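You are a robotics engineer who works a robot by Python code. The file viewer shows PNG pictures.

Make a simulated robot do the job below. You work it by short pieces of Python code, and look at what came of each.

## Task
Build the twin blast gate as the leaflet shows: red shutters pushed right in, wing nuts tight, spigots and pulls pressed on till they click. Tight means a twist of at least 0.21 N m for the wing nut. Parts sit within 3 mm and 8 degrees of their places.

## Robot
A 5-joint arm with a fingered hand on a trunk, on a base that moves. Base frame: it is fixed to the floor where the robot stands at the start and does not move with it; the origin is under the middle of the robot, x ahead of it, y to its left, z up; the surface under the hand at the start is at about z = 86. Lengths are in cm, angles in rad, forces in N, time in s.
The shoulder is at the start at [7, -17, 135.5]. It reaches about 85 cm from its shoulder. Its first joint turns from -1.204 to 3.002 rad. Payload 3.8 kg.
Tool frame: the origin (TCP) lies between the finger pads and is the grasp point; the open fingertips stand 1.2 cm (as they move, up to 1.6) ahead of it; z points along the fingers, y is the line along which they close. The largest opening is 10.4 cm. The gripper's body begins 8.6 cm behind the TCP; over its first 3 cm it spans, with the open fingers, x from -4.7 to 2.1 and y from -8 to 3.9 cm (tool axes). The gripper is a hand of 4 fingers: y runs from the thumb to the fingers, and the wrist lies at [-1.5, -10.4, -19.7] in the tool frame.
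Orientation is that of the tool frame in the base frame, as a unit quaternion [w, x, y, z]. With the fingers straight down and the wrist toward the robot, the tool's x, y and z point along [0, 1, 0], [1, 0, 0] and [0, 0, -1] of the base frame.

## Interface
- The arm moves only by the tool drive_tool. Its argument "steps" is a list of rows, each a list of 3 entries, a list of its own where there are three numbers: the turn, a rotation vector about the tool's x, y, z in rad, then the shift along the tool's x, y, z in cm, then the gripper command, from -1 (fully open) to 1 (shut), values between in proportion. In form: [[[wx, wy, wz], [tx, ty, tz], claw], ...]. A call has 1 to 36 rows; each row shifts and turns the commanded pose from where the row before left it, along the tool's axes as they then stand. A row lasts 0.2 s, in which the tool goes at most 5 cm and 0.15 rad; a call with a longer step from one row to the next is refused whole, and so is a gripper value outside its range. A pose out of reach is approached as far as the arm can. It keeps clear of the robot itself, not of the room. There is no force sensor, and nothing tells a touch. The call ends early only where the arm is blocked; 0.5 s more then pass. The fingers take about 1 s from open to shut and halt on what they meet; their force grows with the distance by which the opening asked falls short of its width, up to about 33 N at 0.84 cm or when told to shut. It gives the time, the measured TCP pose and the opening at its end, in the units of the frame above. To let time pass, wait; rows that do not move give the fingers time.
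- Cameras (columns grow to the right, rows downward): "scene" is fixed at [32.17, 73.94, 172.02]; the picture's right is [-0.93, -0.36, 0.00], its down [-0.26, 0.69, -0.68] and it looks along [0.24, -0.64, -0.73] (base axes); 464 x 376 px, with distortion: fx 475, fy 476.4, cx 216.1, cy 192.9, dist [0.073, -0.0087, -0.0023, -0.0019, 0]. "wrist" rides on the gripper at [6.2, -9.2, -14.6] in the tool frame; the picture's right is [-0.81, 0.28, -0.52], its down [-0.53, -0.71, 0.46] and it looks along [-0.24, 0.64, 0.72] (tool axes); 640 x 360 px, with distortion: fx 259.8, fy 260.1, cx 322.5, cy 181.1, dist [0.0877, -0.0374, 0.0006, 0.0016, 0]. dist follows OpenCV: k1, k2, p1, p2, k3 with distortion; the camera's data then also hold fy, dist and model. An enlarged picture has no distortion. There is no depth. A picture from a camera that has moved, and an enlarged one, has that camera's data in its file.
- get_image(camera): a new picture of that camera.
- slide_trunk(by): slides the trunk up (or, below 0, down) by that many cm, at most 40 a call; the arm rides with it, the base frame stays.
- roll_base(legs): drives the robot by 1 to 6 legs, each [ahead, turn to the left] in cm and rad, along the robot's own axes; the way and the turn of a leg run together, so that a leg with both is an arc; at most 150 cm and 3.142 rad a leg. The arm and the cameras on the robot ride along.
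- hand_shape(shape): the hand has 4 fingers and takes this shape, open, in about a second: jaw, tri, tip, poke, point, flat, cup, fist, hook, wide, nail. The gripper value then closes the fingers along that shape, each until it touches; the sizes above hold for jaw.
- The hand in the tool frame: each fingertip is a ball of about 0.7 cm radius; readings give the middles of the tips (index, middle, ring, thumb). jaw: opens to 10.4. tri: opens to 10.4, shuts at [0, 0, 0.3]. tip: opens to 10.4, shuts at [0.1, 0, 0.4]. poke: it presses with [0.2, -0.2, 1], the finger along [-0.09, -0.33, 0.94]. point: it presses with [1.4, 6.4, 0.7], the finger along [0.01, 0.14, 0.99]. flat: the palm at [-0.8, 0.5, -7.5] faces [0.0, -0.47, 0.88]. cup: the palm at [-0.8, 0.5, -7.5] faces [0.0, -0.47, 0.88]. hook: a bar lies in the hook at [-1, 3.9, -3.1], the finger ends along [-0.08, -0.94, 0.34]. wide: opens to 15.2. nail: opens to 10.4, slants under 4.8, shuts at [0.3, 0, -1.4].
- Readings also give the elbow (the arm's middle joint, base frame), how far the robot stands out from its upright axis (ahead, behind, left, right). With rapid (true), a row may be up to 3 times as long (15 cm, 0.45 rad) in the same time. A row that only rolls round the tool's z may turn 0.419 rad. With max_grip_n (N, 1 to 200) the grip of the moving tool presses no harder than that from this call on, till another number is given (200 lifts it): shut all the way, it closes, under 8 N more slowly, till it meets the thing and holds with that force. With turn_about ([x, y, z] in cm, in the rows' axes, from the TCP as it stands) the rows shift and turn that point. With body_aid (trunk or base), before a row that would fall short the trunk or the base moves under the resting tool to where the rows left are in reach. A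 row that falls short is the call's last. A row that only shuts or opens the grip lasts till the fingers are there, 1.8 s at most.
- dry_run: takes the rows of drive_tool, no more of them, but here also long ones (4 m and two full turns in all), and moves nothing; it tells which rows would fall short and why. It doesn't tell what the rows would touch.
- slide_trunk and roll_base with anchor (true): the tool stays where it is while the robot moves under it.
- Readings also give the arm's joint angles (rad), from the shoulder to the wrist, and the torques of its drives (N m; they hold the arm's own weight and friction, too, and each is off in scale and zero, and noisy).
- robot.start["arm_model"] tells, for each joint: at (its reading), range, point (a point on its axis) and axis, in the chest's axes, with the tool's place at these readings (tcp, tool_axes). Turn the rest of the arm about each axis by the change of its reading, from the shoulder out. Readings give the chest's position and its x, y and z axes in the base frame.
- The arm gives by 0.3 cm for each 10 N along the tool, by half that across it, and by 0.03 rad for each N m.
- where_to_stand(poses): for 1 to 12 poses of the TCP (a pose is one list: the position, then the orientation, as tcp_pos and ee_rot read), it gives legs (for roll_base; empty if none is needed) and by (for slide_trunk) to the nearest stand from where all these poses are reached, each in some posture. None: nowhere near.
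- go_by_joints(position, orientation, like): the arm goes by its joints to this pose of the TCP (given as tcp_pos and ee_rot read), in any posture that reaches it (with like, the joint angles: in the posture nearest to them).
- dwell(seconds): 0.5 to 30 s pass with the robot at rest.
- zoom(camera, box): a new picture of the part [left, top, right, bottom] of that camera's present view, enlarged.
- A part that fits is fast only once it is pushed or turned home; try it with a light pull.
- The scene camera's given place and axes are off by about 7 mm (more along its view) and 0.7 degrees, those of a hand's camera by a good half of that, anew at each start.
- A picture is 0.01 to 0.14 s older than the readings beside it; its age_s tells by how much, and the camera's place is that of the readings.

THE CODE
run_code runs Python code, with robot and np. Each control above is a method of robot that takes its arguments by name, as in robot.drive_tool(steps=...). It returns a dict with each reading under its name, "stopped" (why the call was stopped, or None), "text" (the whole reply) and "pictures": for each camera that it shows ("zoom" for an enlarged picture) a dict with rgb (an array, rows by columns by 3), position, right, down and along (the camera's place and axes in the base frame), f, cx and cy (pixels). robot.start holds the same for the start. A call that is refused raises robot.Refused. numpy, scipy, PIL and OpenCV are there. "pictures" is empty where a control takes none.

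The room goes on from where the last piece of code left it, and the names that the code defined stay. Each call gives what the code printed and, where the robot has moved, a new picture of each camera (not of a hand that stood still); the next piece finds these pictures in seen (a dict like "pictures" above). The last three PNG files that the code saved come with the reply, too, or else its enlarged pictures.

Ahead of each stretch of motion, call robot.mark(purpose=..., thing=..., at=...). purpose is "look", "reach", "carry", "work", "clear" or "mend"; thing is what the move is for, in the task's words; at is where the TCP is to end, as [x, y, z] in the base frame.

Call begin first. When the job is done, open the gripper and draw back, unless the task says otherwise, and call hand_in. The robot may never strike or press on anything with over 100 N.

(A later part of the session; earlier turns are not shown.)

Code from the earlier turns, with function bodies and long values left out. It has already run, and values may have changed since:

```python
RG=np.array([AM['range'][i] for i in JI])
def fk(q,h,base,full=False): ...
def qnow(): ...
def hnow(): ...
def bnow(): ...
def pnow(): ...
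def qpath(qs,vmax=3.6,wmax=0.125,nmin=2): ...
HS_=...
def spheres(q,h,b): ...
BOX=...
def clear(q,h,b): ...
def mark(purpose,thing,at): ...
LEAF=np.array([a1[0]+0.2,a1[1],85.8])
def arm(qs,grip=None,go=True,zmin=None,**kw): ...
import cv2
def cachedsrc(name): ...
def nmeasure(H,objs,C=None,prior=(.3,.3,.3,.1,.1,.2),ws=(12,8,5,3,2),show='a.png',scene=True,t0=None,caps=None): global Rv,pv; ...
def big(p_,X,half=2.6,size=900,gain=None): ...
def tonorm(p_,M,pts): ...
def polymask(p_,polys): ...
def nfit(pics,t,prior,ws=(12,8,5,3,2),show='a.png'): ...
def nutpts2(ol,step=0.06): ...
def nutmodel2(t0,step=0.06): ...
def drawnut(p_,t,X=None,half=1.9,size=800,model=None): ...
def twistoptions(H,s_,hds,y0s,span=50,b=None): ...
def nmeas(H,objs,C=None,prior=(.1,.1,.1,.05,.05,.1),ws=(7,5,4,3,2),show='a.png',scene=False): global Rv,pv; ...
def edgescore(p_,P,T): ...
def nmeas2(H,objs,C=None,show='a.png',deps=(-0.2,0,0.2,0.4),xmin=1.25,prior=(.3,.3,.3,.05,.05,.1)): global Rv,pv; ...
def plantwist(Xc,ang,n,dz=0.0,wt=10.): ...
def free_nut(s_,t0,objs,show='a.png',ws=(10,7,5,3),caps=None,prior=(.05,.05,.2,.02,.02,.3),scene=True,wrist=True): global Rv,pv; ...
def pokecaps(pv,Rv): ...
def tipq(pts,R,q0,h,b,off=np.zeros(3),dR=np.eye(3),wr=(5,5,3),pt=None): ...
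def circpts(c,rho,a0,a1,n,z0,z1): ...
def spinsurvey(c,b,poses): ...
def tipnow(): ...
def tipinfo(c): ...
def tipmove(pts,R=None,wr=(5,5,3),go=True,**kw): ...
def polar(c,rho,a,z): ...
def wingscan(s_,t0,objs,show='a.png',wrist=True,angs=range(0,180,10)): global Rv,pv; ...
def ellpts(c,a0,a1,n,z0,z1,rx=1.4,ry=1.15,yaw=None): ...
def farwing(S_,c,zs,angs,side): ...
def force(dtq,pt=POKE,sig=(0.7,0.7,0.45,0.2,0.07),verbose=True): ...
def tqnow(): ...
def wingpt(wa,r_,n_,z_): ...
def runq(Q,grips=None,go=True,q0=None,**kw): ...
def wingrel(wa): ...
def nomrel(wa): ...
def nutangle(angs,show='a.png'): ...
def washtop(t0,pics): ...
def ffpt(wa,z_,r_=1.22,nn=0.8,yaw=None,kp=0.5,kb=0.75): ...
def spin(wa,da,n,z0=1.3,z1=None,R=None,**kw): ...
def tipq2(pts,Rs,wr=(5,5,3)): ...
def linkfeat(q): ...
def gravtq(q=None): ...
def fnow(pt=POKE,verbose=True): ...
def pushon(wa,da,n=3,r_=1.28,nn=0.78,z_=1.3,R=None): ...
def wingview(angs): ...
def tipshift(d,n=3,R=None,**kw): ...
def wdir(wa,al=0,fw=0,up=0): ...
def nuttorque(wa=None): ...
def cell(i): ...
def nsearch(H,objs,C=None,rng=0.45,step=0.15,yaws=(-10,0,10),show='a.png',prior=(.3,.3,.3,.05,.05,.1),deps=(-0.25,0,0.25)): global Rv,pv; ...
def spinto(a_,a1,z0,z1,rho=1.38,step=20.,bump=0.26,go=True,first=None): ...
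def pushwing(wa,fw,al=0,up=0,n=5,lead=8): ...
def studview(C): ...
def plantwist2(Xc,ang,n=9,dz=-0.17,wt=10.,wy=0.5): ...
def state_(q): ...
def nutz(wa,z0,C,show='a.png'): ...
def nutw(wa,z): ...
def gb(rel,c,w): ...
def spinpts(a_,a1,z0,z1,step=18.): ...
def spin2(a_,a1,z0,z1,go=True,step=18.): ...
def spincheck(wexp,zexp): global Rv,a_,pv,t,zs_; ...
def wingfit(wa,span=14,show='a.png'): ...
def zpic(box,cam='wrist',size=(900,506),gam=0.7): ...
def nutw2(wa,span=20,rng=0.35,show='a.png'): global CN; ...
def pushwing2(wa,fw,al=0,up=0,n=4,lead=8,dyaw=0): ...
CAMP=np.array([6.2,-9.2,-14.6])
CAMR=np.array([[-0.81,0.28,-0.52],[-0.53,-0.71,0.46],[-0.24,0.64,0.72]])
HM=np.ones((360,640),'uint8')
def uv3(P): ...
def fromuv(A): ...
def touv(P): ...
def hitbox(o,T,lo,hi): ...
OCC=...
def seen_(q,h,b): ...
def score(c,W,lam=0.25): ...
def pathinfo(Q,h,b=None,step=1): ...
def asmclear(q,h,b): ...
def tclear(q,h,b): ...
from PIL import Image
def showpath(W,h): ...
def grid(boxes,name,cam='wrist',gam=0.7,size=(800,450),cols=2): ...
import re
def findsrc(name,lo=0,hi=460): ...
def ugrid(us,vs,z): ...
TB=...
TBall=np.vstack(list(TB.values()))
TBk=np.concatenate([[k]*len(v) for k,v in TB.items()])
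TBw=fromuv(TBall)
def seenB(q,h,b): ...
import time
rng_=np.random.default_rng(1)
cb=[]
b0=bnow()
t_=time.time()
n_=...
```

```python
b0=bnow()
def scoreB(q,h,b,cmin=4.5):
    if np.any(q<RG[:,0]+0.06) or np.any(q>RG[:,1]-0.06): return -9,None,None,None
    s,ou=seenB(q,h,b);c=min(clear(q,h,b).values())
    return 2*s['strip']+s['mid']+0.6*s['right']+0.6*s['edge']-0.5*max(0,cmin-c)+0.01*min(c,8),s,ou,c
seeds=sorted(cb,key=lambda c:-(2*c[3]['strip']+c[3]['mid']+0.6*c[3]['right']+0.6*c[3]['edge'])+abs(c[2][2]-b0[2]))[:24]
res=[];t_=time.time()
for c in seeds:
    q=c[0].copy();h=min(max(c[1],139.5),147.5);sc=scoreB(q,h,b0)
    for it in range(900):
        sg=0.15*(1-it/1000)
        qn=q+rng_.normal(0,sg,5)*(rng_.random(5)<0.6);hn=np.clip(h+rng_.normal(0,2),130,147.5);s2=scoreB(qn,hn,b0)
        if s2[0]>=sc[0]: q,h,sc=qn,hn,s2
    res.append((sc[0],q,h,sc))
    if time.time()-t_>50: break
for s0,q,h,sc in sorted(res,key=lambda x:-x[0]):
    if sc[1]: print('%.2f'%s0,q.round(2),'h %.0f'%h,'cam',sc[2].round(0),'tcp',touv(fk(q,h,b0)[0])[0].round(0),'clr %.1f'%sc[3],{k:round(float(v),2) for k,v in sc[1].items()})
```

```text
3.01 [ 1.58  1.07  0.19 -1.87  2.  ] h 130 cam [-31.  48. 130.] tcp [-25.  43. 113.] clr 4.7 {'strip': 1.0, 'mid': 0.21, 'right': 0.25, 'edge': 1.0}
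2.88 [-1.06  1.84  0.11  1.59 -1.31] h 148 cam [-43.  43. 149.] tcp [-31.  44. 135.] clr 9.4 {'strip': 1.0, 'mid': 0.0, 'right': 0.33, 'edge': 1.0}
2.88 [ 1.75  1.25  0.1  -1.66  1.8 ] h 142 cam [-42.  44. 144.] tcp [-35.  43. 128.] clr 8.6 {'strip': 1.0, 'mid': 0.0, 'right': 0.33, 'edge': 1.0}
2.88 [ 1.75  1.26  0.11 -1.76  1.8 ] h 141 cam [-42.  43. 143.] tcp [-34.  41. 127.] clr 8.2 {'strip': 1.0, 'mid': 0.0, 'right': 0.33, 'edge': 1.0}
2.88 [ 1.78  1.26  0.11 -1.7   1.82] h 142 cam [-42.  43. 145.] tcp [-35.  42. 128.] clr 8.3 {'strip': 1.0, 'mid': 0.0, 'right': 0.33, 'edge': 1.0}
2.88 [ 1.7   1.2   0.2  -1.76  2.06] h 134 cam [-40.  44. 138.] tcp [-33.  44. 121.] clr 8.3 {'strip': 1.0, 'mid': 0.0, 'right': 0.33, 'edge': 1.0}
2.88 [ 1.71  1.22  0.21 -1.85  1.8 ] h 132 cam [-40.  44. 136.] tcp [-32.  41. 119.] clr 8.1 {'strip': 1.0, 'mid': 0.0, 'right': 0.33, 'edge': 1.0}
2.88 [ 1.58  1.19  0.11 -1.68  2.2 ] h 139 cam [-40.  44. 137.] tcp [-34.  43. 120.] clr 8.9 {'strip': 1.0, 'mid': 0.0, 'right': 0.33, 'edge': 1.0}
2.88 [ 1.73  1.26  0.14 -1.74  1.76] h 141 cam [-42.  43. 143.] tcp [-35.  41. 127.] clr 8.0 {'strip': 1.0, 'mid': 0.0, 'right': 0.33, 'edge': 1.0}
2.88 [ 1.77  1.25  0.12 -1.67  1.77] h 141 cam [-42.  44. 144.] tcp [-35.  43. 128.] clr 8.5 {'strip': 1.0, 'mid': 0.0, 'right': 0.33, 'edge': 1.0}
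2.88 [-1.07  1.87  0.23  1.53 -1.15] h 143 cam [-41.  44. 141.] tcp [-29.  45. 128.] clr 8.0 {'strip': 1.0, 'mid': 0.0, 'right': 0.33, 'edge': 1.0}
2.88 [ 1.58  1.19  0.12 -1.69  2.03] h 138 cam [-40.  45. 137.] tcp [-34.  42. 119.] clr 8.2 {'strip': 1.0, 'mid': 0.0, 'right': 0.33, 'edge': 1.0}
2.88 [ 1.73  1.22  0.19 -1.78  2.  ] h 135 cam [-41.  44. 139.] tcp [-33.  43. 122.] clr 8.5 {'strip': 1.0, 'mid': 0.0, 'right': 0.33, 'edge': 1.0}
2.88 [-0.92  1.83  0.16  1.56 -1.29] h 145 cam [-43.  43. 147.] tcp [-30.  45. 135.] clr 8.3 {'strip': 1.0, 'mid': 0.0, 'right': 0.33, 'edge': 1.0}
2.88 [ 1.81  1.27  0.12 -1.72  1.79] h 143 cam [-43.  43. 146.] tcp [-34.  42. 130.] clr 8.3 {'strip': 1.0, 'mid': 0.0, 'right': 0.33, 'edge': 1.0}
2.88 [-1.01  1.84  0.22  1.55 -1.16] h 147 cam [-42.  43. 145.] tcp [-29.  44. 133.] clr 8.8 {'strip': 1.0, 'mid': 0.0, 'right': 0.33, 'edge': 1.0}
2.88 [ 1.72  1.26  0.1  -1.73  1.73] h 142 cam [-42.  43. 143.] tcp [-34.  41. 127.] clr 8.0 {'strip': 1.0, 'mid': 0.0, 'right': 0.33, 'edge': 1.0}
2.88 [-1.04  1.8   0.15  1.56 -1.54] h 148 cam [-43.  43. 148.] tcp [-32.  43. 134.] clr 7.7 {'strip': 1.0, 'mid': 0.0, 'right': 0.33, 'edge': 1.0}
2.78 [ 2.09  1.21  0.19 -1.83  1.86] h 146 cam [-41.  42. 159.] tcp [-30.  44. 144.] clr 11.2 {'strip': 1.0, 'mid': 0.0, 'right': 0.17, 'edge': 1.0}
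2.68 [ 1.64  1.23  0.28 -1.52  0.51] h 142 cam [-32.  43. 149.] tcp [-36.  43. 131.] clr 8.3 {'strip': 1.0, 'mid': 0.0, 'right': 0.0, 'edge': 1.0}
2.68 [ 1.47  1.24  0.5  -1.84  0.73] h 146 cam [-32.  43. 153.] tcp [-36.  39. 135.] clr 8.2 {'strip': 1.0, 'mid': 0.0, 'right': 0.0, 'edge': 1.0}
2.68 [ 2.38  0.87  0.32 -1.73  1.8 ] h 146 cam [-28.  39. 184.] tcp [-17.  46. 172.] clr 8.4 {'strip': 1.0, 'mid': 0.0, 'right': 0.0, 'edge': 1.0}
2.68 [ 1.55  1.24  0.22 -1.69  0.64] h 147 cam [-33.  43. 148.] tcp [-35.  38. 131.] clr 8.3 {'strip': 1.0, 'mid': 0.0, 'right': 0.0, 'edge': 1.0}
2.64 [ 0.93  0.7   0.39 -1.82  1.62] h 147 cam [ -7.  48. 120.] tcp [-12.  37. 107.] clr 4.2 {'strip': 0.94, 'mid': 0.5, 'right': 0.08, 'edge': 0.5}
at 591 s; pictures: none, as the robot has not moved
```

```python
sc_=robot.get_image(camera='scene')['pictures']['scene']
def sray(px,py):
    import cv2
    n=cv2.undistortPoints(np.array([[[px,py]]],float),np.array([[475,0,216.1],[0,476.4,192.9],[0,0,1]]),np.array([0.073,-0.0087,-0.0023,-0.0019,0]))[0,0]
    d=np.array(sc_['right'])*n[0]+np.array(sc_['down'])*n[1]+np.array(sc_['along']);o=np.array(sc_['position'])
    return touv(o)[0],touv(o+d)[0]-touv(o)[0]
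for px,py in [(308,2),(322,2),(318,30),(350,55)]:
    o_,d_=sray(px,py);print((px,py),[(o_+d_*(v-o_[1])/d_[1]).round(0) for v in (30,40,50)])
FL_=ugrid(np.arange(-120,160,10),np.arange(-200,0,10),1.0);FLw=fromuv(FL_)
def seenT(q,h,b,T,Tw,occ=()):
    p,R=fk(q,h,b);o=p+R@CAMP;ou=touv(o)[0];M=CAMR@R.T;bu=touv(np.r_[b[:2],0])[0]
    c=(Tw-o)@M.T;ok=c[:,2]>1;x=c[:,0]/np.maximum(c[:,2],1e-3);y=c[:,1]/np.maximum(c[:,2],1e-3);r2=x*x+y*y;f=1+0.0877*r2-0.0374*r2*r2
    px=322.5+259.8*x*f;py=181+260*y*f;ok&=(r2<1.9)&(px>4)&(px<635)&(py>4)&(py<355);ok&=HM[np.clip(py,0,359).astype(int),np.clip(px,0,639).astype(int)]>0
    for lo,hi in list(occ)+OCC[:3]+[([bu[0]-28,bu[1]-28,0],[bu[0]+28,bu[1]+26,22]),([bu[0]-10,bu[1]-12,0],[bu[0]+10,bu[1]+8,160])]: ok&=~hitbox(ou,T,lo,hi)
    return ok
print(touv(np.r_[b0[:2],0]))
for qa in ([-0.86,0.24,1.04,0.53],[-1.05,0.3,1.2,0.9],[-1.0,0.2,0.8,0.0],[-1.0,0.2,1.0,-0.5],[-1.0,0.2,1.0,-1.0]):
  for q4 in (2.9,2.3,1.0,0,-1,-2,-2.9):
    q=np.r_[qa,q4];ok=seenT(q,hnow(),b0,FL_,FLw)
    print(q,'%.2f'%ok.mean(),'back %.2f'%ok[FL_[:,1]<-50].mean(),'tcp',touv(fk(q,hnow(),b0)[0])[0].round(0),'clr %.1f'%tclear(q,hnow(),b0))
```

```text
(308, 2) [array([-21.,  30., 117.]), array([-40.,  40., 107.]), array([-59.,  50.,  97.])]
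(322, 2) [array([-28.,  30., 115.]), array([-49.,  40., 104.]), array([-69.,  50.,  93.])]
(318, 30) [array([-29.,  30., 107.]), array([-49.,  40.,  95.]), array([-70.,  50.,  83.])]
(350, 55) [array([-55.,  30.,  87.]), array([-81.,  40.,  71.]), array([-106.,   50.,   55.])]
[[  2.378 -33.263   0.   ]]
[-0.86  0.24  1.04  0.53  2.9 ] 0.04 back 0.00 tcp [-17. -12.  73.] clr 10.1
[-0.86  0.24  1.04  0.53  2.3 ] 0.03 back 0.00 tcp [-16. -14.  73.] clr 11.0
[-0.86  0.24  1.04  0.53  1.  ] 0.02 back 0.00 tcp [-17. -17.  70.] clr 10.6
[-0.86  0.24  1.04  0.53  0.  ] 0.00 back 0.00 tcp [-20. -16.  68.] clr 10.9
[-0.86  0.24  1.04  0.53 -1.  ] 0.01 back 0.00 tcp [-22. -13.  69.] clr 12.0
[-0.86  0.24  1.04  0.53 -2.  ] 0.03 back 0.00 tcp [-21. -11.  72.] clr 8.8
[-0.86  0.24  1.04  0.53 -2.9 ] 0.03 back 0.00 tcp [-18. -11.  73.] clr 8.9
[-1.05  0.3   1.2   0.9   2.9 ] 0.01 back 0.00 tcp [-16. -13.  85.] clr 12.0
[-1.05  0.3   1.2   0.9   2.3 ] 0.04 back 0.00 tcp [-15. -15.  84.] clr 11.9
[-1.05  0.3   1.2   0.9   1.  ] 0.01 back 0.00 tcp [-16. -18.  80.] clr 11.5
[-1.05  0.3   1.2   0.9   0.  ] 0.00 back 0.00 tcp [-19. -16.  78.] clr 12.1
[-1.05  0.3   1.2   0.9  -1.  ] 0.02 back 0.00 tcp [-21. -13.  79.] clr 11.6
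[-1.05  0.3   1.2   0.9  -2.  ] 0.05 back 0.00 tcp [-20. -11.  82.] clr 9.5
[-1.05  0.3   1.2   0.9  -2.9 ] 0.00 back 0.00 tcp [-18. -12.  84.] clr 10.5
[-1.   0.2  0.8  0.   2.9] 0.22 back 0.18 tcp [-39. -34.  70.] clr 23.6
[-1.   0.2  0.8  0.   2.3] 0.12 back 0.05 tcp [-38. -36.  70.] clr 25.3
[-1.   0.2  0.8  0.   1. ] 0.13 back 0.11 tcp [-40. -40.  70.] clr 28.8
[-1.   0.2  0.8  0.   0. ] 0.17 back 0.15 tcp [-44. -40.  71.] clr 29.0
[-1.   0.2  0.8  0.  -1. ] 0.16 back 0.12 tcp [-46. -37.  71.] clr 29.0
[-1.   0.2  0.8  0.  -2. ] 0.21 back 0.18 tcp [-44. -34.  71.] clr 28.6
[-1.   0.2  0.8  0.  -2.9] 0.25 back 0.23 tcp [-41. -33.  70.] clr 24.2
[-1.   0.2  1.  -0.5  2.9] 0.16 back 0.09 tcp [-40. -35.  70.] clr 22.0
[-1.   0.2  1.  -0.5  2.3] 0.18 back 0.13 tcp [-39. -37.  70.] clr 22.6
[-1.   0.2  1.  -0.5  1. ] 0.22 back 0.20 tcp [-40. -41.  72.] clr 26.6
[-1.   0.2  1.  -0.5  0. ] 0.22 back 0.23 tcp [-44. -41.  73.] clr 26.6
[-1.   0.2  1.  -0.5 -1. ] 0.18 back 0.19 tcp [-46. -38.  73.] clr 26.5
[-1.   0.2  1.  -0.5 -2. ] 0.26 back 0.26 tcp [-45. -34.  72.] clr 26.5
[-1.   0.2  1.  -0.5 -2.9] 0.25 back 0.22 tcp [-42. -34.  70.] clr 22.4
[-1.   0.2  1.  -1.   2.9] 0.15 back 0.16 tcp [-47. -41.  76.] clr 22.9
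[-1.   0.2  1.  -1.   2.3] 0.21 back 0.24 tcp [-46. -43.  76.] clr 24.8
[-1.   0.2  1.  -1.   1. ] 0.21 back 0.26 tcp [-46. -46.  79.] clr 26.6
[-1.   0.2  1.  -1.   0. ] 0.21 back 0.23 tcp [-48. -46.  82.] clr 26.6
[-1.   0.2  1.  -1.  -1. ] 0.16 back 0.19 tcp [-50. -43.  82.] clr 26.6
[-1.   0.2  1.  -1.  -2. ] 0.24 back 0.28 tcp [-50. -40.  80.] clr 26.5
[-1.   0.2  1.  -1.  -2.9] 0.11 back 0.11 tcp [-48. -40.  77.] clr 22.9
at 591 s; pictures: none, as the robot has not moved
```

```python
BOX['hose']=([-75,36,85],[-46,56,220])
res=[]
for seed in ([-0.91,1.73,0.28,1.48,-2.21],[-0.92,1.83,0.3,1.56,-1.29],[-0.8,1.8,0.4,1.56,-0.5],[-0.8,1.8,0.4,1.56,-1.0]):
  for h in (139.5,146):
    q=np.array(seed);sc=scoreB(q,h,b0,6)
    for it in range(900):
        sg=0.15*(1-it/1000)
        qn=q+rng_.normal(0,sg,5)*(rng_.random(5)<0.6);s2=scoreB(qn,h,b0,6)
        if s2[0]+0.03*qn[4]>=sc[0]+0.03*q[4]: q,sc=qn,s2
    res.append((sc[0],q,h,sc))
for s0,q,h,sc in sorted(res,key=lambda x:-x[0]):
    if sc[1]: print('%.2f'%s0,q.round(2),'h %.0f'%h,'cam',sc[2].round(0),'tcp',touv(fk(q,h,b0)[0])[0].round(0),'clr %.1f'%sc[3],{k:round(float(v),2) for k,v in sc[1].items()})
print(HS_)
```

```text
2.71 [-1.09  1.94  0.33  1.5  -1.2 ] h 140 cam [-35.  47. 136.] tcp [-23.  45. 123.] clr 6.4 {'strip': 1.0, 'mid': 0.0, 'right': 0.08, 'edge': 1.0}
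2.71 [-1.08  1.92  0.42  1.34 -1.21] h 146 cam [-36.  47. 141.] tcp [-24.  47. 127.] clr 6.3 {'strip': 1.0, 'mid': 0.0, 'right': 0.08, 'edge': 1.0}
2.68 [-1.09  2.11  0.18  1.74 -0.19] h 140 cam [-31.  43. 142.] tcp [-19.  45. 129.] clr 8.1 {'strip': 1.0, 'mid': 0.0, 'right': 0.0, 'edge': 1.0}
2.68 [-1.06  2.14  0.18  1.79 -0.07] h 146 cam [-30.  42. 150.] tcp [-17.  45. 137.] clr 8.5 {'strip': 1.0, 'mid': 0.0, 'right': 0.0, 'edge': 1.0}
2.67 [-1.07  2.    0.12  1.72 -1.11] h 146 cam [-35.  46. 150.] tcp [-23.  45. 137.] clr 6.9 {'strip': 1.0, 'mid': 0.0, 'right': 0.0, 'edge': 1.0}
2.67 [-0.87  2.02  0.13  1.62 -1.62] h 146 cam [-32.  47. 159.] tcp [-20.  47. 145.] clr 6.6 {'strip': 1.0, 'mid': 0.0, 'right': 0.0, 'edge': 1.0}
2.31 [-0.6   2.35  0.56  1.46 -1.95] h 140 cam [ -8.  45. 166.] tcp [  2.  43. 151.] clr 8.1 {'strip': 1.0, 'mid': 0.0, 'right': 0.0, 'edge': 0.38}
0.08 [-0.7   2.43  2.44 -0.37  2.94] h 140 cam [ 12.   4. 131.] tcp [ 15.   7. 114.] clr 28.5 {'strip': 0.0, 'mid': 0.0, 'right': 0.0, 'edge': 0.0}
[((-1.2, -3, -10), 4.6), ((-1.4, -6.5, -14.5), 4.6), ((-1.2, 2.5, -7.5), 3.3), ((6.6, -10, -15.8), 3.0), ((-1.5, -10.45, -19.7), 6.0), ((0, -4, -4), 2.0), ((-1, 4.5, -3), 2.6)]
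at 591 s; pictures: none, as the robot has not moved
```

```python
h_=hnow()
for qT in ([-1.07,2.02,0.3,1.58,-0.8],[-1.09,1.94,0.33,1.5,-1.2],[-1.08,2.0,0.36,1.5,-0.9]):
    print(scoreB(np.array(qT),h_,b0,6))
qT=np.array([-1.08,2.0,0.33,1.55,-0.9]);print(scoreB(qT,h_,b0,6))
out=[]
for w1 in ([-1.0,0.35,1.3,0.9,1.7],[-1.0,0.3,1.35,1.0,1.7],[-1.0,0.3,1.4,1.2,1.7]):
  for w2 in ([-1.03,0.9,1.7,1.3,1.0],[-1.03,0.8,1.6,1.5,1.0],[-1.03,0.9,1.5,1.6,1.0]):
    for w3 in ([-1.05,1.7,1.2,1.6,0.0],[-1.05,1.6,1.0,1.7,0.0],[-1.05,1.8,1.0,1.7,-0.2]):
        Q=qpath(np.vstack([qnow(),w1,w2,w3,qT]),4,0.14)
        out.append((round(min(tclear(q,h_,b0) for q in Q),1),len(Q),w1,w2,w3))
out.sort(key=lambda x:(-x[0],x[1]))
for o_ in out[:6]: print(o_)
WB=np.vstack([qnow(),*out[0][2:],qT]);Q=qpath(WB,4,0.14)
for q in Q[::2]:
    c=clear(q,h_,b0);k=min(c,key=c.get);p_,R_=fk(q,h_,b0);print(q.round(2),touv(p_)[0].round(0),touv(p_+R_@CAMP)[0].round(0),k,round(c[k],1),round(tclear(q,h_,b0),1))
```

```text
(np.float64(2.217258981526818), {'strip': np.float64(1.0), 'mid': np.float64(0.0), 'right': np.float64(0.0), 'edge': np.float64(0.25)}, array([-33.332,  46.277, 138.429]), np.float64(6.725898152681843))
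(np.float64(2.7135989762381807), {'strip': np.float64(1.0), 'mid': np.float64(0.0), 'right': np.float64(0.08333333333333333), 'edge': np.float64(1.0)}, array([-35.503,  46.462, 136.262]), np.float64(6.359897623818078))
(np.float64(2.213211528669535), {'strip': np.float64(1.0), 'mid': np.float64(0.0), 'right': np.float64(0.0), 'edge': np.float64(0.25)}, array([-33.365,  46.672, 136.401]), np.float64(6.321152866953533))
(np.float64(2.2149079762142097), {'strip': np.float64(1.0), 'mid': np.float64(0.0), 'right': np.float64(0.0), 'edge': np.float64(0.25)}, array([-33.616,  46.475, 137.049]), np.float64(6.490797621420974))
(np.float64(6.5), 39, [-1.0, 0.3, 1.35, 1.0, 1.7], [-1.03, 0.9, 1.7, 1.3, 1.0], [-1.05, 1.7, 1.2, 1.6, 0.0])
(np.float64(6.5), 39, [-1.0, 0.3, 1.35, 1.0, 1.7], [-1.03, 0.9, 1.7, 1.3, 1.0], [-1.05, 1.8, 1.0, 1.7, -0.2])
(np.float64(6.5), 39, [-1.0, 0.3, 1.35, 1.0, 1.7], [-1.03, 0.8, 1.6, 1.5, 1.0], [-1.05, 1.7, 1.2, 1.6, 0.0])
(np.float64(6.5), 39, [-1.0, 0.3, 1.35, 1.0, 1.7], [-1.03, 0.8, 1.6, 1.5, 1.0], [-1.05, 1.8, 1.0, 1.7, -0.2])
(np.float64(6.5), 39, [-1.0, 0.3, 1.35, 1.0, 1.7], [-1.03, 0.9, 1.5, 1.6, 1.0], [-1.05, 1.7, 1.2, 1.6, 0.0])
(np.float64(6.5), 39, [-1.0, 0.3, 1.35, 1.0, 1.7], [-1.03, 0.9, 1.5, 1.6, 1.0], [-1.05, 1.8, 1.0, 1.7, -0.2])
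[-0.86  0.24  1.04  0.53  2.33] [-16. -13.  73.] [-24. -16.  89.] table 12.8 10.9
[-0.89  0.24  1.09  0.62  2.22] [-14. -13.  75.] [-23. -17.  91.] table 11.3 10.3
[-0.94  0.26  1.19  0.78  2.03] [-12. -13.  80.] [-22. -19.  94.] table 9.3 9.2
[-0.98  0.28  1.28  0.91  1.85] [-10. -13.  85.] [-22. -20.  97.] table 7.8 7.8
[-1.    0.31  1.37  1.02  1.66] [ -8. -12.  89.] [-21. -20.  99.] table 6.7 6.7
[-1.01  0.4   1.47  1.1   1.5 ] [ -6. -10.  93.] [-21. -19. 100.] table 7.4 6.7
[-1.02  0.53  1.56  1.16  1.36] [-5. -8. 97.] [-21. -16. 102.] table 9.6 9.4
[-1.02  0.68  1.64  1.22  1.22] [ -5.  -7. 101.] [-22. -13. 104.] table 8.9 8.9
[-1.03  0.85  1.7   1.28  1.06] [ -5.  -6. 104.] [-22. -10. 105.] table 9.6 9.6
[-1.03  1.02  1.68  1.35  0.86] [ -6.  -4. 105.] [-24.  -6. 105.] table 11.6 11.6
[-1.04  1.2   1.62  1.43  0.67] [ -8.  -1. 105.] [-26.  -1. 106.] sandbelt 13.8 11.7
[-1.04  1.37  1.51  1.5   0.47] [-10.   3. 105.] [-28.   6. 106.] sandbelt 12.2 11.8
[-1.04  1.53  1.39  1.56  0.28] [-11.   9. 106.] [-29.  13. 108.] sandbelt 12.8 12.8
[-1.05  1.66  1.25  1.6   0.08] [-12.  15. 106.] [-30.  20. 110.] leaflet 13.2 13.2
[-1.05  1.75  1.12  1.6  -0.12] [-13.  21. 107.] [-30.  26. 112.] leaflet 11.5 11.5
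[-1.06  1.83  0.96  1.6  -0.3 ] [-14.  27. 109.] [-31.  32. 116.] leaflet 10.8 10.8
[-1.06  1.9   0.8   1.59 -0.48] [-16.  33. 112.] [-31.  38. 121.] leaflet 9.1 9.1
[-1.07  1.95  0.62  1.58 -0.64] [-17.  38. 116.] [-32.  42. 126.] leaflet 8.3 8.3
[-1.08  1.99  0.44  1.56 -0.81] [-19.  43. 121.] [-33.  45. 133.] wall 7.4 7.4
[-1.08  2.    0.33  1.55 -0.9 ] [-21.  46. 124.] [-34.  46. 137.] wall 6.5 6.5
at 591 s; pictures: none, as the robot has not moved
```

```python
qT=np.array([-1.09,1.94,0.33,1.5,-1.2])
WB=np.vstack([[-1.0,0.3,1.35,1.0,1.7],[-1.03,0.9,1.7,1.3,1.0],[-1.05,1.7,1.2,1.6,0.0],qT])
Q=qpath(np.vstack([qnow(),WB]),4.3,0.138);print(len(Q),min(tclear(q,h_,b0) for q in Q))
print(findsrc('arm',0,60))
```

```text
41 6.359897623818078
(22, "def arm(qs,grip=None,go=True,vmax=3.6,wmax=0.125,q0=None,nmin=2,**kw):\n    qs=np.atleast_2d(qs);Q=qpath(np.vstack([qnow() if q0 is None else q0,qs]),vmax,wmax,nmin);h,b=hnow(),bnow()\n    g=GRIP[0] if grip is None else grip\n    rows=rows_from([fk(q,h,b) for q in Q],[g]*(len(Q)-1))\n    if not go:\n        print(len(rows),'rows',pathclear([(q,h,b) for q in Q]))\n        for i in range(0,len(rows),36):\n            if i==0: print('dry:',robot.dry_run(steps=rows[:36])['text'].split('\\n')[0])\n        return rows\n    GRIP[0]=g\n    for i in range(0,len(rows),36):\n        r=upd(robot.drive_tool(steps=rows[i:i+36],**kw))\n        if r['stopped']: print(r['text']);break\n    return r")
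at 591 s; pictures: none, as the robot has not moved
```

```python
mark('look','fourth wing nut',fk(qT,hnow(),bnow())[0])
arm(WB[:3],go=False,vmax=4.3,wmax=0.138)
r=arm(WB[:3],vmax=4.3,wmax=0.138)
print(r['stopped'],qnow(),hnow(),pnow())
if not r['stopped'] and np.abs(qnow()-WB[2]).max()<0.05:
    r=arm(qT,vmax=4.0,wmax=0.13)
    print(r['stopped'],qnow(),hnow(),pnow())
```

```text
28 rows ({'table': 6.7}, 'tcp z 72.8..106.7')
dry: every row is in reach
None [-1.052  1.707  1.206  1.595 -0.007] 139.52 [ 41.95 -28.5  106.69]
None [-1.091  1.944  0.318  1.513 -1.192] 139.11 [ 65.29 -47.5  122.8 ]
at 601 s; pictures: scene, wrist
```

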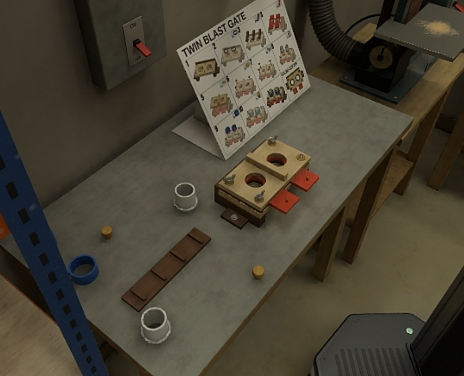

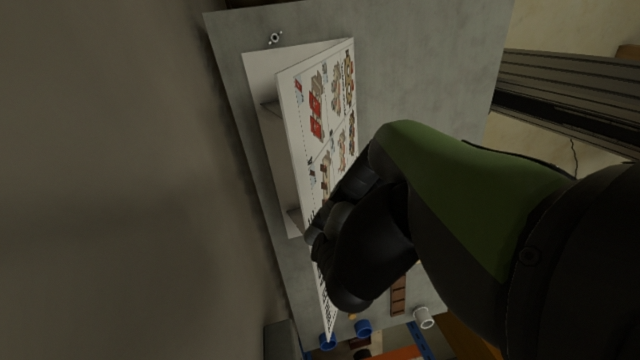

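```python
N4={}
for k,b_ in dict(close=[222,8,329,68],wide=[190,0,403,120],far=[260,240,473,360],mid=[220,60,433,180]).items():
    N4[k]=robot.zoom(camera='wrist',box=b_)['pictures']['zoom']
N4['full']=robot.get_image(camera='wrist')['pictures']['wrist']
def br(im,gam=0.7):
    z_=im.astype(float);return np.clip(255*(z_/np.percentile(z_,99))**gam,0,255).astype('uint8')
Image.fromarray(cv2.resize(br(N4['close']['rgb']),None,fx=2,fy=2,interpolation=cv2.INTER_CUBIC)).save('a.png')
Image.fromarray(cv2.resize(br(N4['wide']['rgb']),None,fx=2,fy=2,interpolation=cv2.INTER_CUBIC)).save('b.png')
Image.fromarray(cv2.resize(br(N4['far']['rgb']),None,fx=2,fy=2,interpolation=cv2.INTER_CUBIC)).save('c.png')
print({k:(v['rgb'].shape,v['f'],v['cx'],v['cy']) for k,v in N4.items()})
for n in ['zat','wz','proj','locate','measure','wmeasure','nsearch','nmeas2','pickplan','options']:
    s=findsrc(n,0,445);print(s[0] if s else None, s[1] if s else '')
```

```text
{'close': ((358, 640, 3), 1587.7, 601.1, 1030.2), 'wide': ((358, 640, 3), 794.5, 397.0, 538.8), 'far': ((358, 640, 3), 798.7, 190.6, -174.2), 'mid': ((358, 640, 3), 789.3, 308.8, 361.7), 'full': ((360, 640, 3), 259.8, 322.5, 181.1)}
14 def zat(cam,X,k=6,ref=None):
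    ref=ref or pic(cam)
    H,W=ref['rgb'].shape[:2];u,v=proj(ref,X)[0];w,h=W/k/2,H/k/2
    u=np.clip(u,w,W-w);v=np.clip(v,h,H-h)
    return zm(cam,[u-w,v-h,u+w,v+h])
39 def wz(ref,X,k=4):
    p=zat('wrist',X,k,ref);p['stop']=ref['stop'];p['tcp']=ref['tcp']
    if 'ft' in ref: p['mask']=handmask(p,ref)
    return p
14 def proj(p,X,cal=None,pose=None):
    o,R=campose(p,cal) if pose is None else pose
    Y=(np.atleast_2d(X)-o)@R;x=Y[:,0]/Y[:,2];y=Y[:,1]/Y[:,2]
    if p.get('dist') is not None:
        k1,k2,p1,p2,k3=p['dist'];r2=x*x+y*y;g=1+k1*r2+k2*r2*r2
        x,y=x*g+2*p1*x*y+p2*(r2+2*x*x),y*g+p1*(r2+2*y*y)+2*p2*x*y
    return np.c_[p['f']*x+p['cx'],p.get('fy',p['f'])*y+p['cy']]
39 def locate(objs,W=None,keep=False,show=None,ws=(9,5,3,2),verbose=True):
    W=W or wpic();obs=[]
    for n in objs:
        p=wzfit(W,mpts(W,[n]))
        if p is not None: obs.append(dict(p=p,name=n))
    sn=['st%s_%d'%(W['stop'],i) for i in range(6)];s0=np.array([GP[n][1] for n in sn]);cal=gv(['cw%d'%i for i in range(6)])
    for w in ws:
        for ob in obs:
            m,names=OBJ[ob['name']];ob['P'],T=m(gv(names),campose(ob['p'])[0],0);ob['E'],ob['nn'],ob['ok']=edges(ob['p'],ob['P'],T,w)
        def res(v): return np.concatenate([np.sum((proj(ob['p'],ob['P'],pose=posefrom(ob['p'],np.r_[cal,v]))-ob['E'])*ob['nn'],1)[ob['ok']] for ob in obs])
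        sg=max(0.5,w/4)
        def rr(v):
            r=res(v)/sg;return np.r_[0.5*np.sign(r)*np.sqrt(np.log1p(r*r)),v/s0]
        s=least_squares(rr,gv(sn),x_scale=s0,max_nfev=20)
        for n,v in zip(sn,s.x): G[n]=v
    r=res(s.x);p,R=vpose(W)
    if verbose: print('vis',p,ypr(R),'adj',s.x*[1e3,1e3,1e3,1,1,1],'n',[(ob['name'],int(ob['ok'].sum())) for ob in obs],'med %.2f inl %.2f'%(np.median(np.abs(r)),np.mean(np.abs(r)<1.5)))
    if keep: OBS.extend([ob for ob in obs if ob['ok'].sum()>8])
    if show: overlay(show,[ob['p'] for ob in obs],[ob['P'][ob['ok']] for ob in obs])
    locate.W=W
    return p,R
216 def measure(model,H,objs,prior=(.3,.3,.3,.1,.1,.001),ws=(12,8,5,3,2),k=6,show='a.png',scene=True,showloc=None,off=(0,0,0)):
    pv,Rv=locate(objs,show=showloc,verbose=False);W=locate.W;t0=th6(pv+Rv@H[0],Rv@H[1])
    X=t0[:3]+R6(t0)@np.array(off);pics=[wz(W,X,k)]+([zat('scene',X,6)] if scene else [])
    out=fit(masked(model,t0,capsules(pv,Rv)),t0,pics,ws=ws,prior=list(prior),show=show);t=out[0] if isinstance(out,tuple) else out
    measure.pics=pics;return pv,Rv,t,held(pv,Rv,t[:3],R6(t))
226 def wmeasure(H,objs,C=None,prior=(.3,.3,.3,.1,.1,.001),ws=(12,8,5,3,2),show='a.png',scene=True):
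    global pv,Rv
    pv,Rv=locate(objs,verbose=False);W=locate.W;t=th6(pv+Rv@H[0],Rv@H[1]);pics=[wz(W,t[:3],6)]+([zat('scene',t[:3],6)] if scene else [])
    for w_ in (ws[:3],ws[2:]):
        t=fit(masked(revmodel(washprof,t,0.08),t,tipcaps(pv,Rv)),t,pics,ws=w_,prior=list(prior),show=show,verbose=w_[-1]==ws[-1])
    washinfo(t,C);measure.pics=pics;return t,held(pv,Rv,t[:3],R6(t))
357 def nsearch(H,objs,C=None,rng=0.45,step=0.15,yaws=(-10,0,10),show='a.png',prior=(.3,.3,.3,.05,.05,.1),deps=(-0.25,0,0.25)):
    global pv,Rv
    pv,Rv=locate(objs,verbose=False);W=locate.W;t=th6(pv+Rv@H[0],Rv@H[1]);X=t[:3]+[0,0,0.9];p_=wz(W,X,6);p_['mask']=polymask(p_,TRIMASK);o_=campose(p_)[0];best=[]
    for dy_ in yaws:
        t0=t.copy();t0[5]+=np.radians(dy_);P,T=nutmodel2(t0)(t0,o_,0)
        for dx in np.arange(-rng,rng+.01,step/3):
            for dy in np.arange(-rng,rng+.01,step/3):
                d=Rv@[dx,dy,0];uv=proj(p_,P+d);best.append((dx,dy,dy_,d,P,T))
    g=gaussian_filter(p_['rgb'].astype(float),(1.5,1.5,0));gy,gx=np.gradient(g,axis=(0,1));sc=[]
    for dx,dy,dy_,d,P,T in best:
        uv=proj(p_,P+d);tv=proj(p_,P+d+0.01*T)-uv;n_=np.c_[-tv[:,1],tv[:,0]];n_/=np.linalg.norm(n_,axis=1)[:,None]+1e-9
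        i_=np.clip(uv[:,1].astype(int),0,g.shape[0]-1);j_=np.clip(uv[:,0].astype(int),0,g.shape[1]-1);k_=p_['mask'][i_,j_]
        e=np.linalg.norm(gx[i_,j_]*n_[:,:1]+gy[i_,j_]*n_[:,1:],axis=1);sc.append(np.sum(np.sqrt(e[k_]))/(k_.sum()+15))
    i=int(np.argmax(sc));dx,dy,dy_,d,_,_=best[i];print('coarse',round(dx,2),round(dy,2),dy_);t[:3]+=d;t[5]+=np.radians(dy_)
    return nmeas2(held(pv,Rv,t[:3],R6(t)),objs,C,show=show,deps=deps,prior=prior)
298 def nmeas2(H,objs,C=None,show='a.png',deps=(-0.2,0,0.2,0.4),xmin=1.25,prior=(.3,.3,.3,.05,.05,.1)):
    global pv,Rv
    pv,Rv=locate(objs,verbose=False);W=locate.W;t=th6(pv+Rv@H[0],Rv@H[1]);X=t[:3]+[0,0,0.9];p_=wz(W,X,6);p_['mask']=polymask(p_,TRIMASK);S_=zat('scene',X,6)
    t=fit(nutmodel(t,0.06),t,[p_],ws=(8,5),prior=[.1,.1,.1,.03,.03,.1],verbose=False);t=fit(nutmodel2(t),t,[p_],ws=(4,3),prior=[.1,.1,.1,.05,.05,.1],verbose=False)
    o_=campose(p_)[0];ry=(X-o_)/np.linalg.norm(X-o_);t[:3]+=ry*((pv+Rv@H[0]-t[:3])@ry)
    def mk(t0):
        m2=nutmodel2(t0);sx=np.sign((R6(t0).T@Rv[:,0])[0]);memo={}
        def m(th,o,k):
            if o[2]<150: return m2(th,o,k)
            if 'P' not in memo:
                P,T=nutpts(R6(t0).T@(o-t0[:3]),0.03,body=False);k_=P[:,0]*sx>xmin;memo['P']=(P[k_],T[k_])
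            P,T=memo['P'];R=R6(th);return P@R.T+th[:3],T@R.T
        return m
    out=[]
    for d_ in deps:
        t0=t.copy();t0[:3]+=d_*ry;m=mk(t0);t1=fit(m,t0,[p_,S_],ws=(4,3,2),prior=list(prior),verbose=False)
        out.append((edgescore(S_,*m(t1,campose(S_)[0],0))+edgescore(p_,*m(t1,o_,0)),t1))
    print('scores',[(round(s,2),round(float((x[:3]-t[:3])@ry),2)) for s,x in out]);t=max(out,key=lambda x:x[0])[1];measure.pics=[p_,S_]
    if show: Image.fromarray(np.hstack([drawnut(p_,t,half=2.3),drawnut(S_,t,half=3.2,model=nutmodel)])).save(show)
    A=Rz(G['ba']).T;Hn=held(pv,Rv,t[:3],R6(t))
    print('tilt',np.degrees(A[:2,:2]@t[3:5]).round(1),'wing %.1f rel tool %.1f'%(np.degrees(t[5]),(np.degrees(t[5])-ypr(Rv)[0])%180-90),'' if C is None else ('off',(A@(t[:3]-C)).round(3)),'H',Hn[0].round(3));tipsin(t)
    return t,Hn
230 def pickplan(X,R,hd,pt=PIN,zlift=None,**kw):
    """arm move at a raised trunk, base turn, then trunk down: X is where tool point pt hovers"""
    p=np.array(X)-R@pt;b=bnow().copy();b[2]=np.radians(hd)
    q,h=sorted(ikall(p,R,b,marg=0.05,hr=(100,148.5)),key=lambda x:np.linalg.norm(x[0]-qnow()))[0];legs=[(0,b[2]-bnow()[2])]
    Q=jline(q,**kw);hh=hnow()+(zlift or 0)
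    for f in('roll','arm'):
        S_=[(x,hh,bnow()) for x in Q]+[(q,hh,bb) for bb in legpath(bnow(),legs,14)] if f=='arm' else [(qnow(),hh,bb) for bb in legpath(bnow(),legs,14)]+[(x,hh,b) for x in Q]
        print(f,'first q',q.round(2),'h %.1f (now %.1f)'%(h,hnow()),np.round(cond(q),1),minclear(S_),sweep(S_,(np.zeros(3),np.eye(3)),[(0.3,2.5,-0.5),(0.2,-2.5,-0.5)],4),'zend %.1f'%fk(*S_[-1])[0][2])
    return Q,h,legs,p
252 def options(H,c,hds,yaws,top=8,marg=0.08):
    res=[]
    for hd in hds:
        b=bnow().copy();b[2]=np.radians(hd)
        for yw in yaws:
            p,R=toolround(H,c,yw)
            for q,h in ikall(p,R,b,marg=marg,hr=(100,147)):
                res.append((np.linalg.norm(q-qnow())+1.5*abs(b[2]-bnow()[2])+0.02*abs(h-hnow())+0.3*cond(q)[0],hd,yw,q,h))
    res.sort(key=lambda x:x[0])
    for r_ in res[:top]: print('%.2f hd %.0f yaw %.0f'%r_[:3],r_[3].round(2),'h %.1f'%r_[4],np.round(cond(r_[3]),1))
    return res
at 601 s; pictures: a.png, b.png, c.png
```

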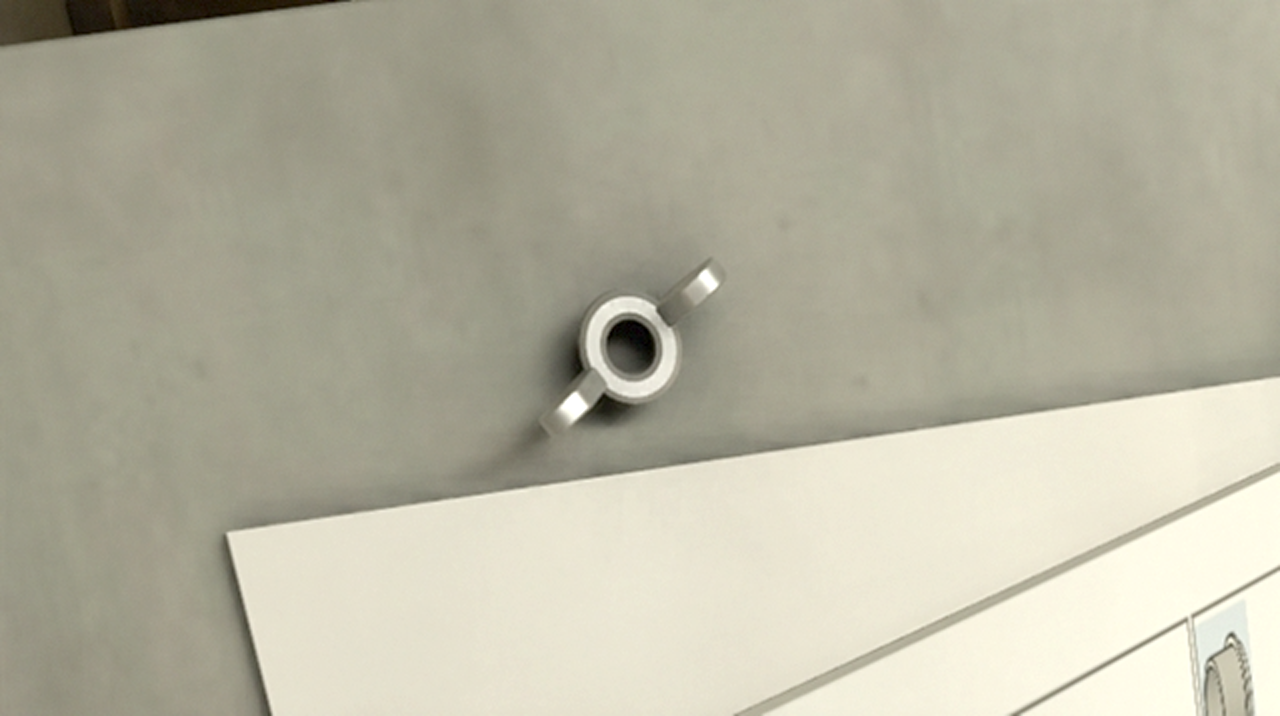

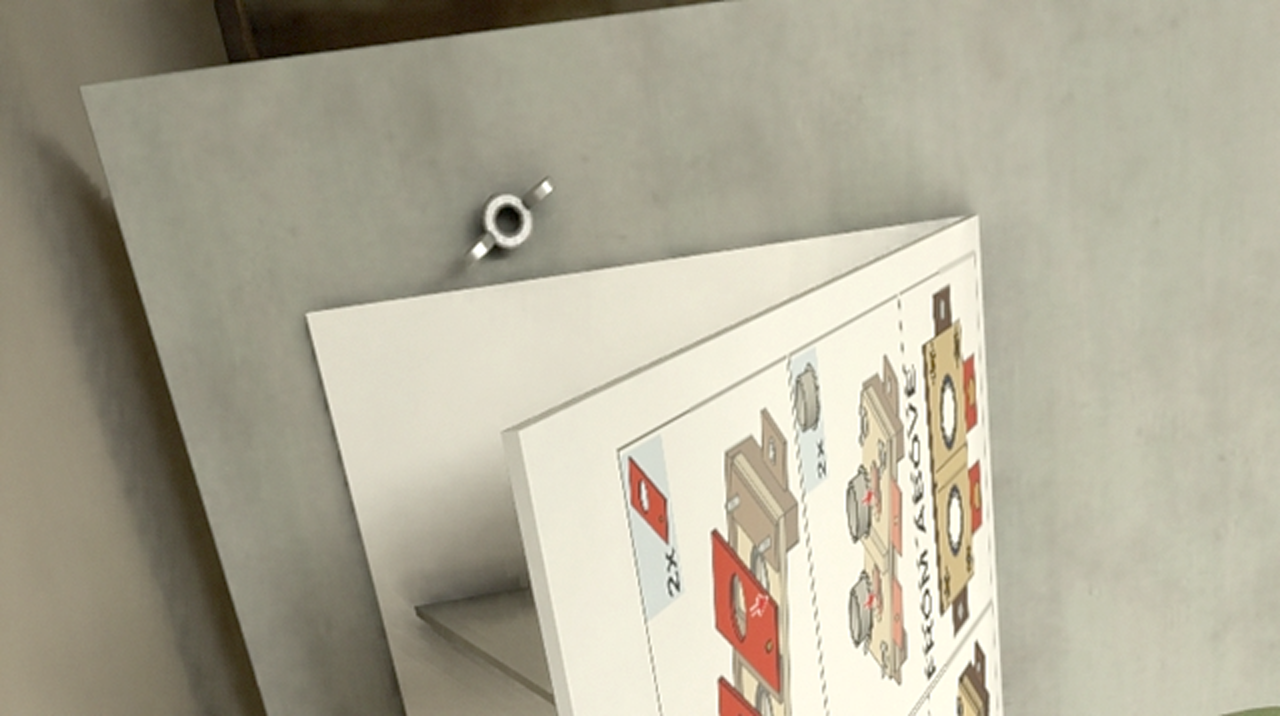

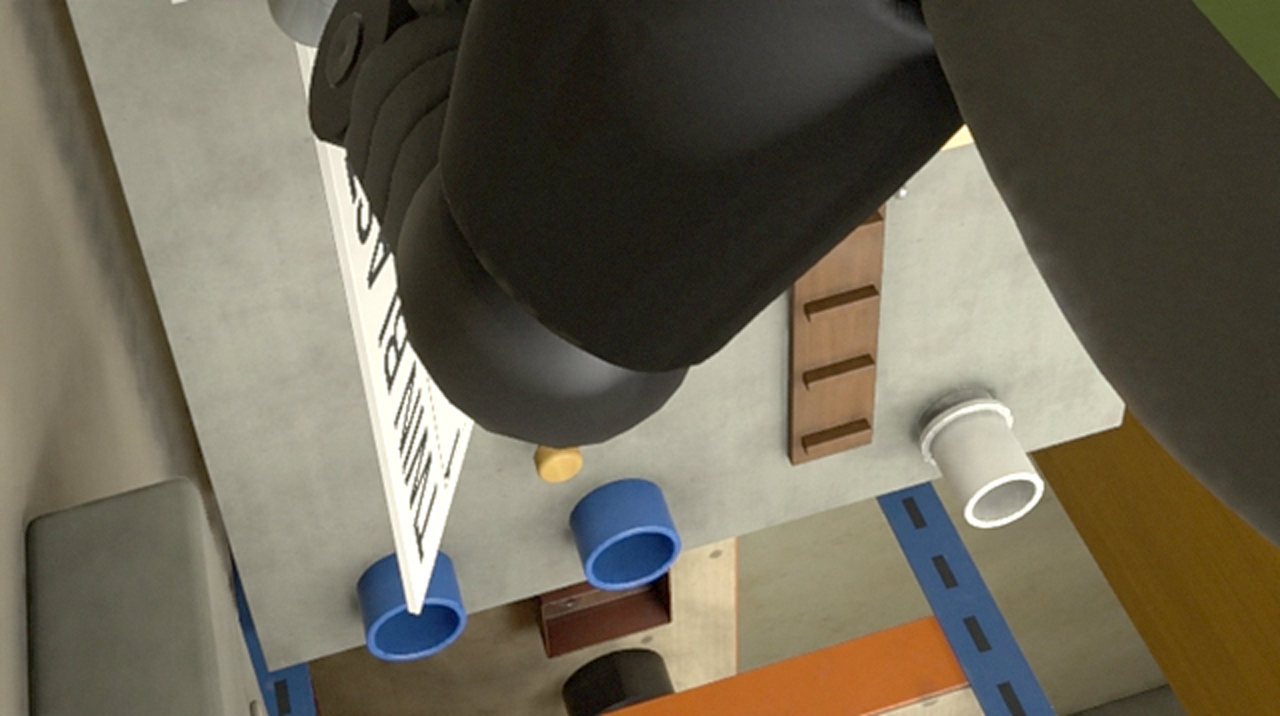

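```python
for n in ['wpic','pic','zm','campose','vpose','fit','nutmodel','nutpts','ikall','ik','Rt','ypr','cond','toolround','toolfor','held','sweep','capsules','tipcaps']:
    s=findsrc(n,0,445);print(s[0] if s else None, s[1] if s else '')
```

```text
90 def wpic():
    p=pic('wrist');key=(tuple(LAST['tcp_pos']),tuple(LAST['ee_rot']),LAST['time_s'])
    Rc=_cp(p,np.zeros(6))[1];p['Rtool']=Rc@RCT.T;p['tcp']=np.array(p['position'])-p['Rtool']@CT;p['tcpread']=pnow()
    if getattr(wpic,'key',None)!=key:
        NS[0]+=1;newstop(str(NS[0]),0.0015,0.08);wpic.key=key
    p['stop']=str(NS[0]);p['ft']=LAST['fingertips'];return p
14 def pic(cam):
    p=dict(robot.get_image(camera=cam)['pictures'][cam]);p['cam']=cam;return p
14 def zm(cam,box):
    p=dict(robot.zoom(camera=cam,box=[float(round(b,1)) for b in box])['pictures']['zoom']);p['cam']=cam;return p
16 def campose(p,cal=None):
    if cal is None and p['cam']=='wrist' and 'st%s_0'%p.get('stop') in G and p.get('useadj',True): return posefrom(p,gv(picnames(p)))
    return _cp(p,cal)
39 def vpose(W):
    v=gv(['st%s_%d'%(W['stop'],i) for i in range(6)]);return W['tcp']+v[3:],Rot.from_rotvec(v[:3]).as_matrix()@W['Rtool']
14 def fit(model,th,pics,ws=(8,5,3,2),prior=None,show=None,thr=2.0,verbose=True):
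    """model(th,o,k)->P,T ; prior: sigmas about the initial th"""
    th=np.array(th,float);th0=th.copy();poses=[campose(p) for p in pics]
    for w in ws:
        obs=[edges(p,*model(th,po[0],k),w,thr) for k,(p,po) in enumerate(zip(pics,poses))]
        def res(t):
            r=[np.sum((proj(p,model(t,po[0],k)[0],pose=po)-E)*nn,1)[ok] for k,(p,po,(E,nn,ok)) in enumerate(zip(pics,poses,obs))]
            return np.concatenate(r)
        sig=max(0.5,w/4)
        def rr(t):
            r=res(t)/sig;r=np.sign(r)*np.sqrt(np.log1p(r*r))
            return r if prior is None else np.r_[r,(t-th0)/np.array(prior)]
        s=least_squares(rr,th,x_scale=0.05,max_nfev=25);th=s.x
    r=res(th)
    if verbose: print('fit',th,'n',len(r),'med',round(float(np.median(np.abs(r))),2),'inl',round(float(np.mean(np.abs(r)<1)),2))
    if show: overlay(show,pics,[model(th,po[0],k)[0] for k,po in enumerate(poses)])
    fit.obs=obs;fit.J=s.jac
    return th
279 def nutmodel(t0,step=0.08):
    memo={}
    def m(th,o,k):
        key=tuple(np.round(o,0))
        if key not in memo: memo[key]=nutpts(R6(t0).T@(o-t0[:3]),step)
        P,T=memo[key];R=R6(th);return P@R.T+th[:3],T@R.T
    return m
279 def nutpts(ol,step=0.08,body=True):
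    pr=np.array(nutprof([0]*6));P=[];T=[]
    if body:
        I,ph=revsel(pr,ol,step,crease=(4,5));k_=I>=4;k_&=I<=5;k_|=I==2
        I,ph=I[k_],ph[k_];P+=list(np.c_[pr[I,0]*np.cos(ph),pr[I,0]*np.sin(ph),pr[I,1]]);T+=list(np.c_[-np.sin(ph),np.cos(ph),0*ph])
        Ps,Ts=sil(np.zeros(3),ND[0],0.15,0.82,ol,7,Rm=np.eye(3));P+=list(Ps);T+=list(Ts)
    for sx in(1,-1):
        for a_,b_ in zip(WPOLY[:-1],WPOLY[1:]):
            d=b_-a_;L=np.linalg.norm(d);n3=np.array([sx*d[1],0,-d[0]])/L
            for sy in(1,-1):
                for s in np.linspace(0.15,0.85,max(2,int(L/step))):
                    x=a_+d*s;X=np.array([sx*x[0],sy*WTH,x[1]]);V=ol-X;V/=np.linalg.norm(V)
                    if (V@n3)*(V[1]*sy)<0:
                        w_=n3*abs(V[1])+np.array([0,sy,0])*abs(V@n3);w_/=np.linalg.norm(w_);rr=0.04
                        P.append(X-rr*(n3+[0,sy,0])+rr*w_);T.append(np.array([sx*d[0],0,d[1]])/L)
    P=np.array(P);T=np.array(T);V=ol-P;V/=np.linalg.norm(V,axis=1)[:,None]
    ok=~innut(P[:,None]+V[:,None]*np.linspace(0.1,3.5,60)[None,:,None],0.03).any(1)
    ok&=~((np.abs(P[:,1])<WTH+0.03)&(np.linalg.norm(P[:,:2],axis=1)>0.55)&(np.linalg.norm(P[:,:2],axis=1)<0.72))
    return P[ok],T[ok]
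8 def ikall(p,R,base=(0,0,0),marg=0.0,hr=(54.7,148.7)):
    """all solutions (q,h)"""
    Rb=Rz(base[2]);pl=Rb.T@(np.array(p,float)-[base[0],base[1],0]);Rl=Rb.T@R
    W=pl+Rl@Wt-SH;a=Rl@At
    hs=pl[2]+HS-10
    out=[]
    def ev(hs,s1,s2):
        Wv=W[None]-np.c_[0*hs,0*hs,hs]
        n=s1*np.cross(a,Wv);n/=np.linalg.norm(n,axis=1)[:,None]
        a2=s2*np.c_[n[:,2],0*hs,-n[:,0]];a2/=np.linalg.norm(a2,axis=1)[:,None]
        E=ua*a2+ub*np.cross(n,a2)
        return np.linalg.norm(Wv-E,axis=1)-L2,Wv,n,a2,E
    for s1 in(1,-1):
        for s2 in(1,-1):
            f=ev(hs,s1,s2)[0]
            for i in np.where((f[:-1]*f[1:]<0)&(np.abs(f[:-1]-f[1:])<5))[0]:
                h=hs[i]+0.5*f[i]/(f[i]-f[i+1])
                if not hr[0]<=h<=hr[1]: continue
                _,Wv,n,a2,E=[x[0] for x in ev(np.array([h]),s1,s2)]
                d1=sang(a20,a2,AX[0]);R1=rod(AX[0],d1)
                d2=sang(R1@n0,n,a2);R2=R1@rod(AX[1],d2)
                d3=sang(R2@(WR-EL),Wv-E,n);R3=R2@rod(AX[2],d3)
                d4=sang(R3@AX[4],a,n)
                d5=sang(n,Rl@Nt,a)
                q=wrapto(AT+[d1,d2,d3,d4,d5],RG.mean(1)-np.pi)
                if np.all(q>=RG[:,0]+marg)&np.all(q<=RG[:,1]-marg): out.append((q,h))
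    return out
7 def ik(p,R,base,q0=None,h0=135.5,it=40):
    q=np.array(AT if q0 is None else q0,float);h=h0
    for k in range(it):
        pp,RR,pts,axs=fk(q,h,base,True)
        e=np.r_[p-pp,30*rotvec(R@RR.T)]
        if np.linalg.norm(e)<1e-3: break
        J=np.zeros((6,6))
        J[:3,:5]=np.cross(axs,pp-pts).T;J[3:,:5]=30*axs.T;J[2,5]=30
        d=np.linalg.solve(J.T@J+0.05*np.eye(6),J.T@e)
        m=np.abs(d).max()
        if m>0.35:d*=0.35/m
        q=np.clip(q+d[:5],RG[:,0],RG[:,1]);h=np.clip(h+30*d[5],100,148.7)
    return q,h,np.linalg.norm(e)
22 def Rt(yaw,tx=0,ty=0): return Rdown(np.radians(yaw))@Rot.from_rotvec(np.radians([tx,ty,0])).as_matrix()
22 def ypr(R): 
    yaw=np.arctan2(R[1,1],R[0,1]);return np.degrees(np.r_[yaw,rotvec(Rdown(yaw).T@R)[:2]])
52 def cond(q):
    p,R=fk_chest(q);_,_,pts,axs=fk_chest(q,True);J=np.zeros((6,6));J[:3,:5]=np.cross(axs,p-pts).T;J[3:,:5]=30*axs.T;J[2,5]=30
    Ji=np.linalg.inv(J)
    return np.abs(Ji[5,:2]*30).max(),np.linalg.norm(Ji[:5,:2],2)*57.3
44 def toolround(H,c,yaw):
    """object z upright at c, tool yaw (deg) as given"""
    R0=Rt(yaw);z=R0@H[1][:,2];ax=np.cross(z,[0,0,1]);R=rod(ax/(np.linalg.norm(ax)+1e-12),np.arcsin(np.linalg.norm(ax)))@R0
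    return np.array(c)-R@H[0],R
44 def toolfor(H,c,Rm):
    R=Rm@H[1].T;return np.array(c)-R@H[0],R
44 def held(pv,Rv,c,Rm): return Rv.T@(np.array(c)-pv),Rv.T@Rm
187 def sweep(S_,H,pts,rad=1.5):
    res={}
    def put(k,v): res[k]=min(res.get(k,99),round(float(v),1))
    A=Rz(G['ba']).T;B0=BW(0,0,0)
    for s in S_:
        p_,R_=fk(*s);P=(np.array(pts)@H[1].T+H[0])@R_.T+p_
        for x in P:
            u,v=toUV(x);z=x[2]-zt;put('table',z);put('wall',56-v)
            lf=(30.75+0.565*z-v)*0.87;put('leaflet',max(lf,u-9.6))
            ab=A@(x-B0)
            if -11-rad<ab[0]<7.2+rad and abs(ab[1])<10.5+rad: put('asm',ab[2]-ASMTOP[0])
            for k,(c_,r_,top) in ITEMS.items():
                if np.linalg.norm(x[:2]-c_)<r_+rad: put(k,z-top)
    return res
216 def capsules(pv,Rv):
    ft=np.array(LAST['fingertips']);i,tb=ft[0],ft[3];nail=LAST['shape']=='nail' and LAST['grip_width']<5.2
    dip=i+([0,1.55,-0.8] if nail else [0,0.55,-1.7]);pip=np.array([0.3,min(5.4,dip[1]+1.6),-4.05]);mcp=np.array([0.6,2.6,-7.2]);ip=tb+([0,-1.9,-1.1] if nail else [0,-0.8,-2.1]);tm=np.array([0.2,ip[1]*0.85,-5.8]);cm=np.array([0.2,-3.0,-9.5])
    C_=[(i,dip,0.8),(dip,pip,1.05),(pip,mcp,1.1),(tb,ip,0.85),(ip,tm,1.15),(tm,cm,1.9),([-0.9,3.2,-3.3],[-0.9,0.3,-3.1],1.1),([-0.9,3.2,-3.3],[-1,2.6,-7.5],1.1),([-2.6,3,-4.2],[-2.6,2.4,-8],1.1),([-2.6,3,-4.2],[-2.6,0,-4],1.1),([-1.1,1.2,-9.2],[-1.3,-6,-15],3.5)]
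    return [(pv+Rv@np.array(a,float),pv+Rv@np.array(b,float),r) for a,b,r in C_]
225 def tipcaps(pv,Rv):
    c=capsules(pv,Rv);return [(c[0][0],c[0][1],0.78),(c[1][0],c[1][1],0.9),(c[3][0],c[3][1],0.8)]
at 601 s; pictures: none, as the robot has not moved
```

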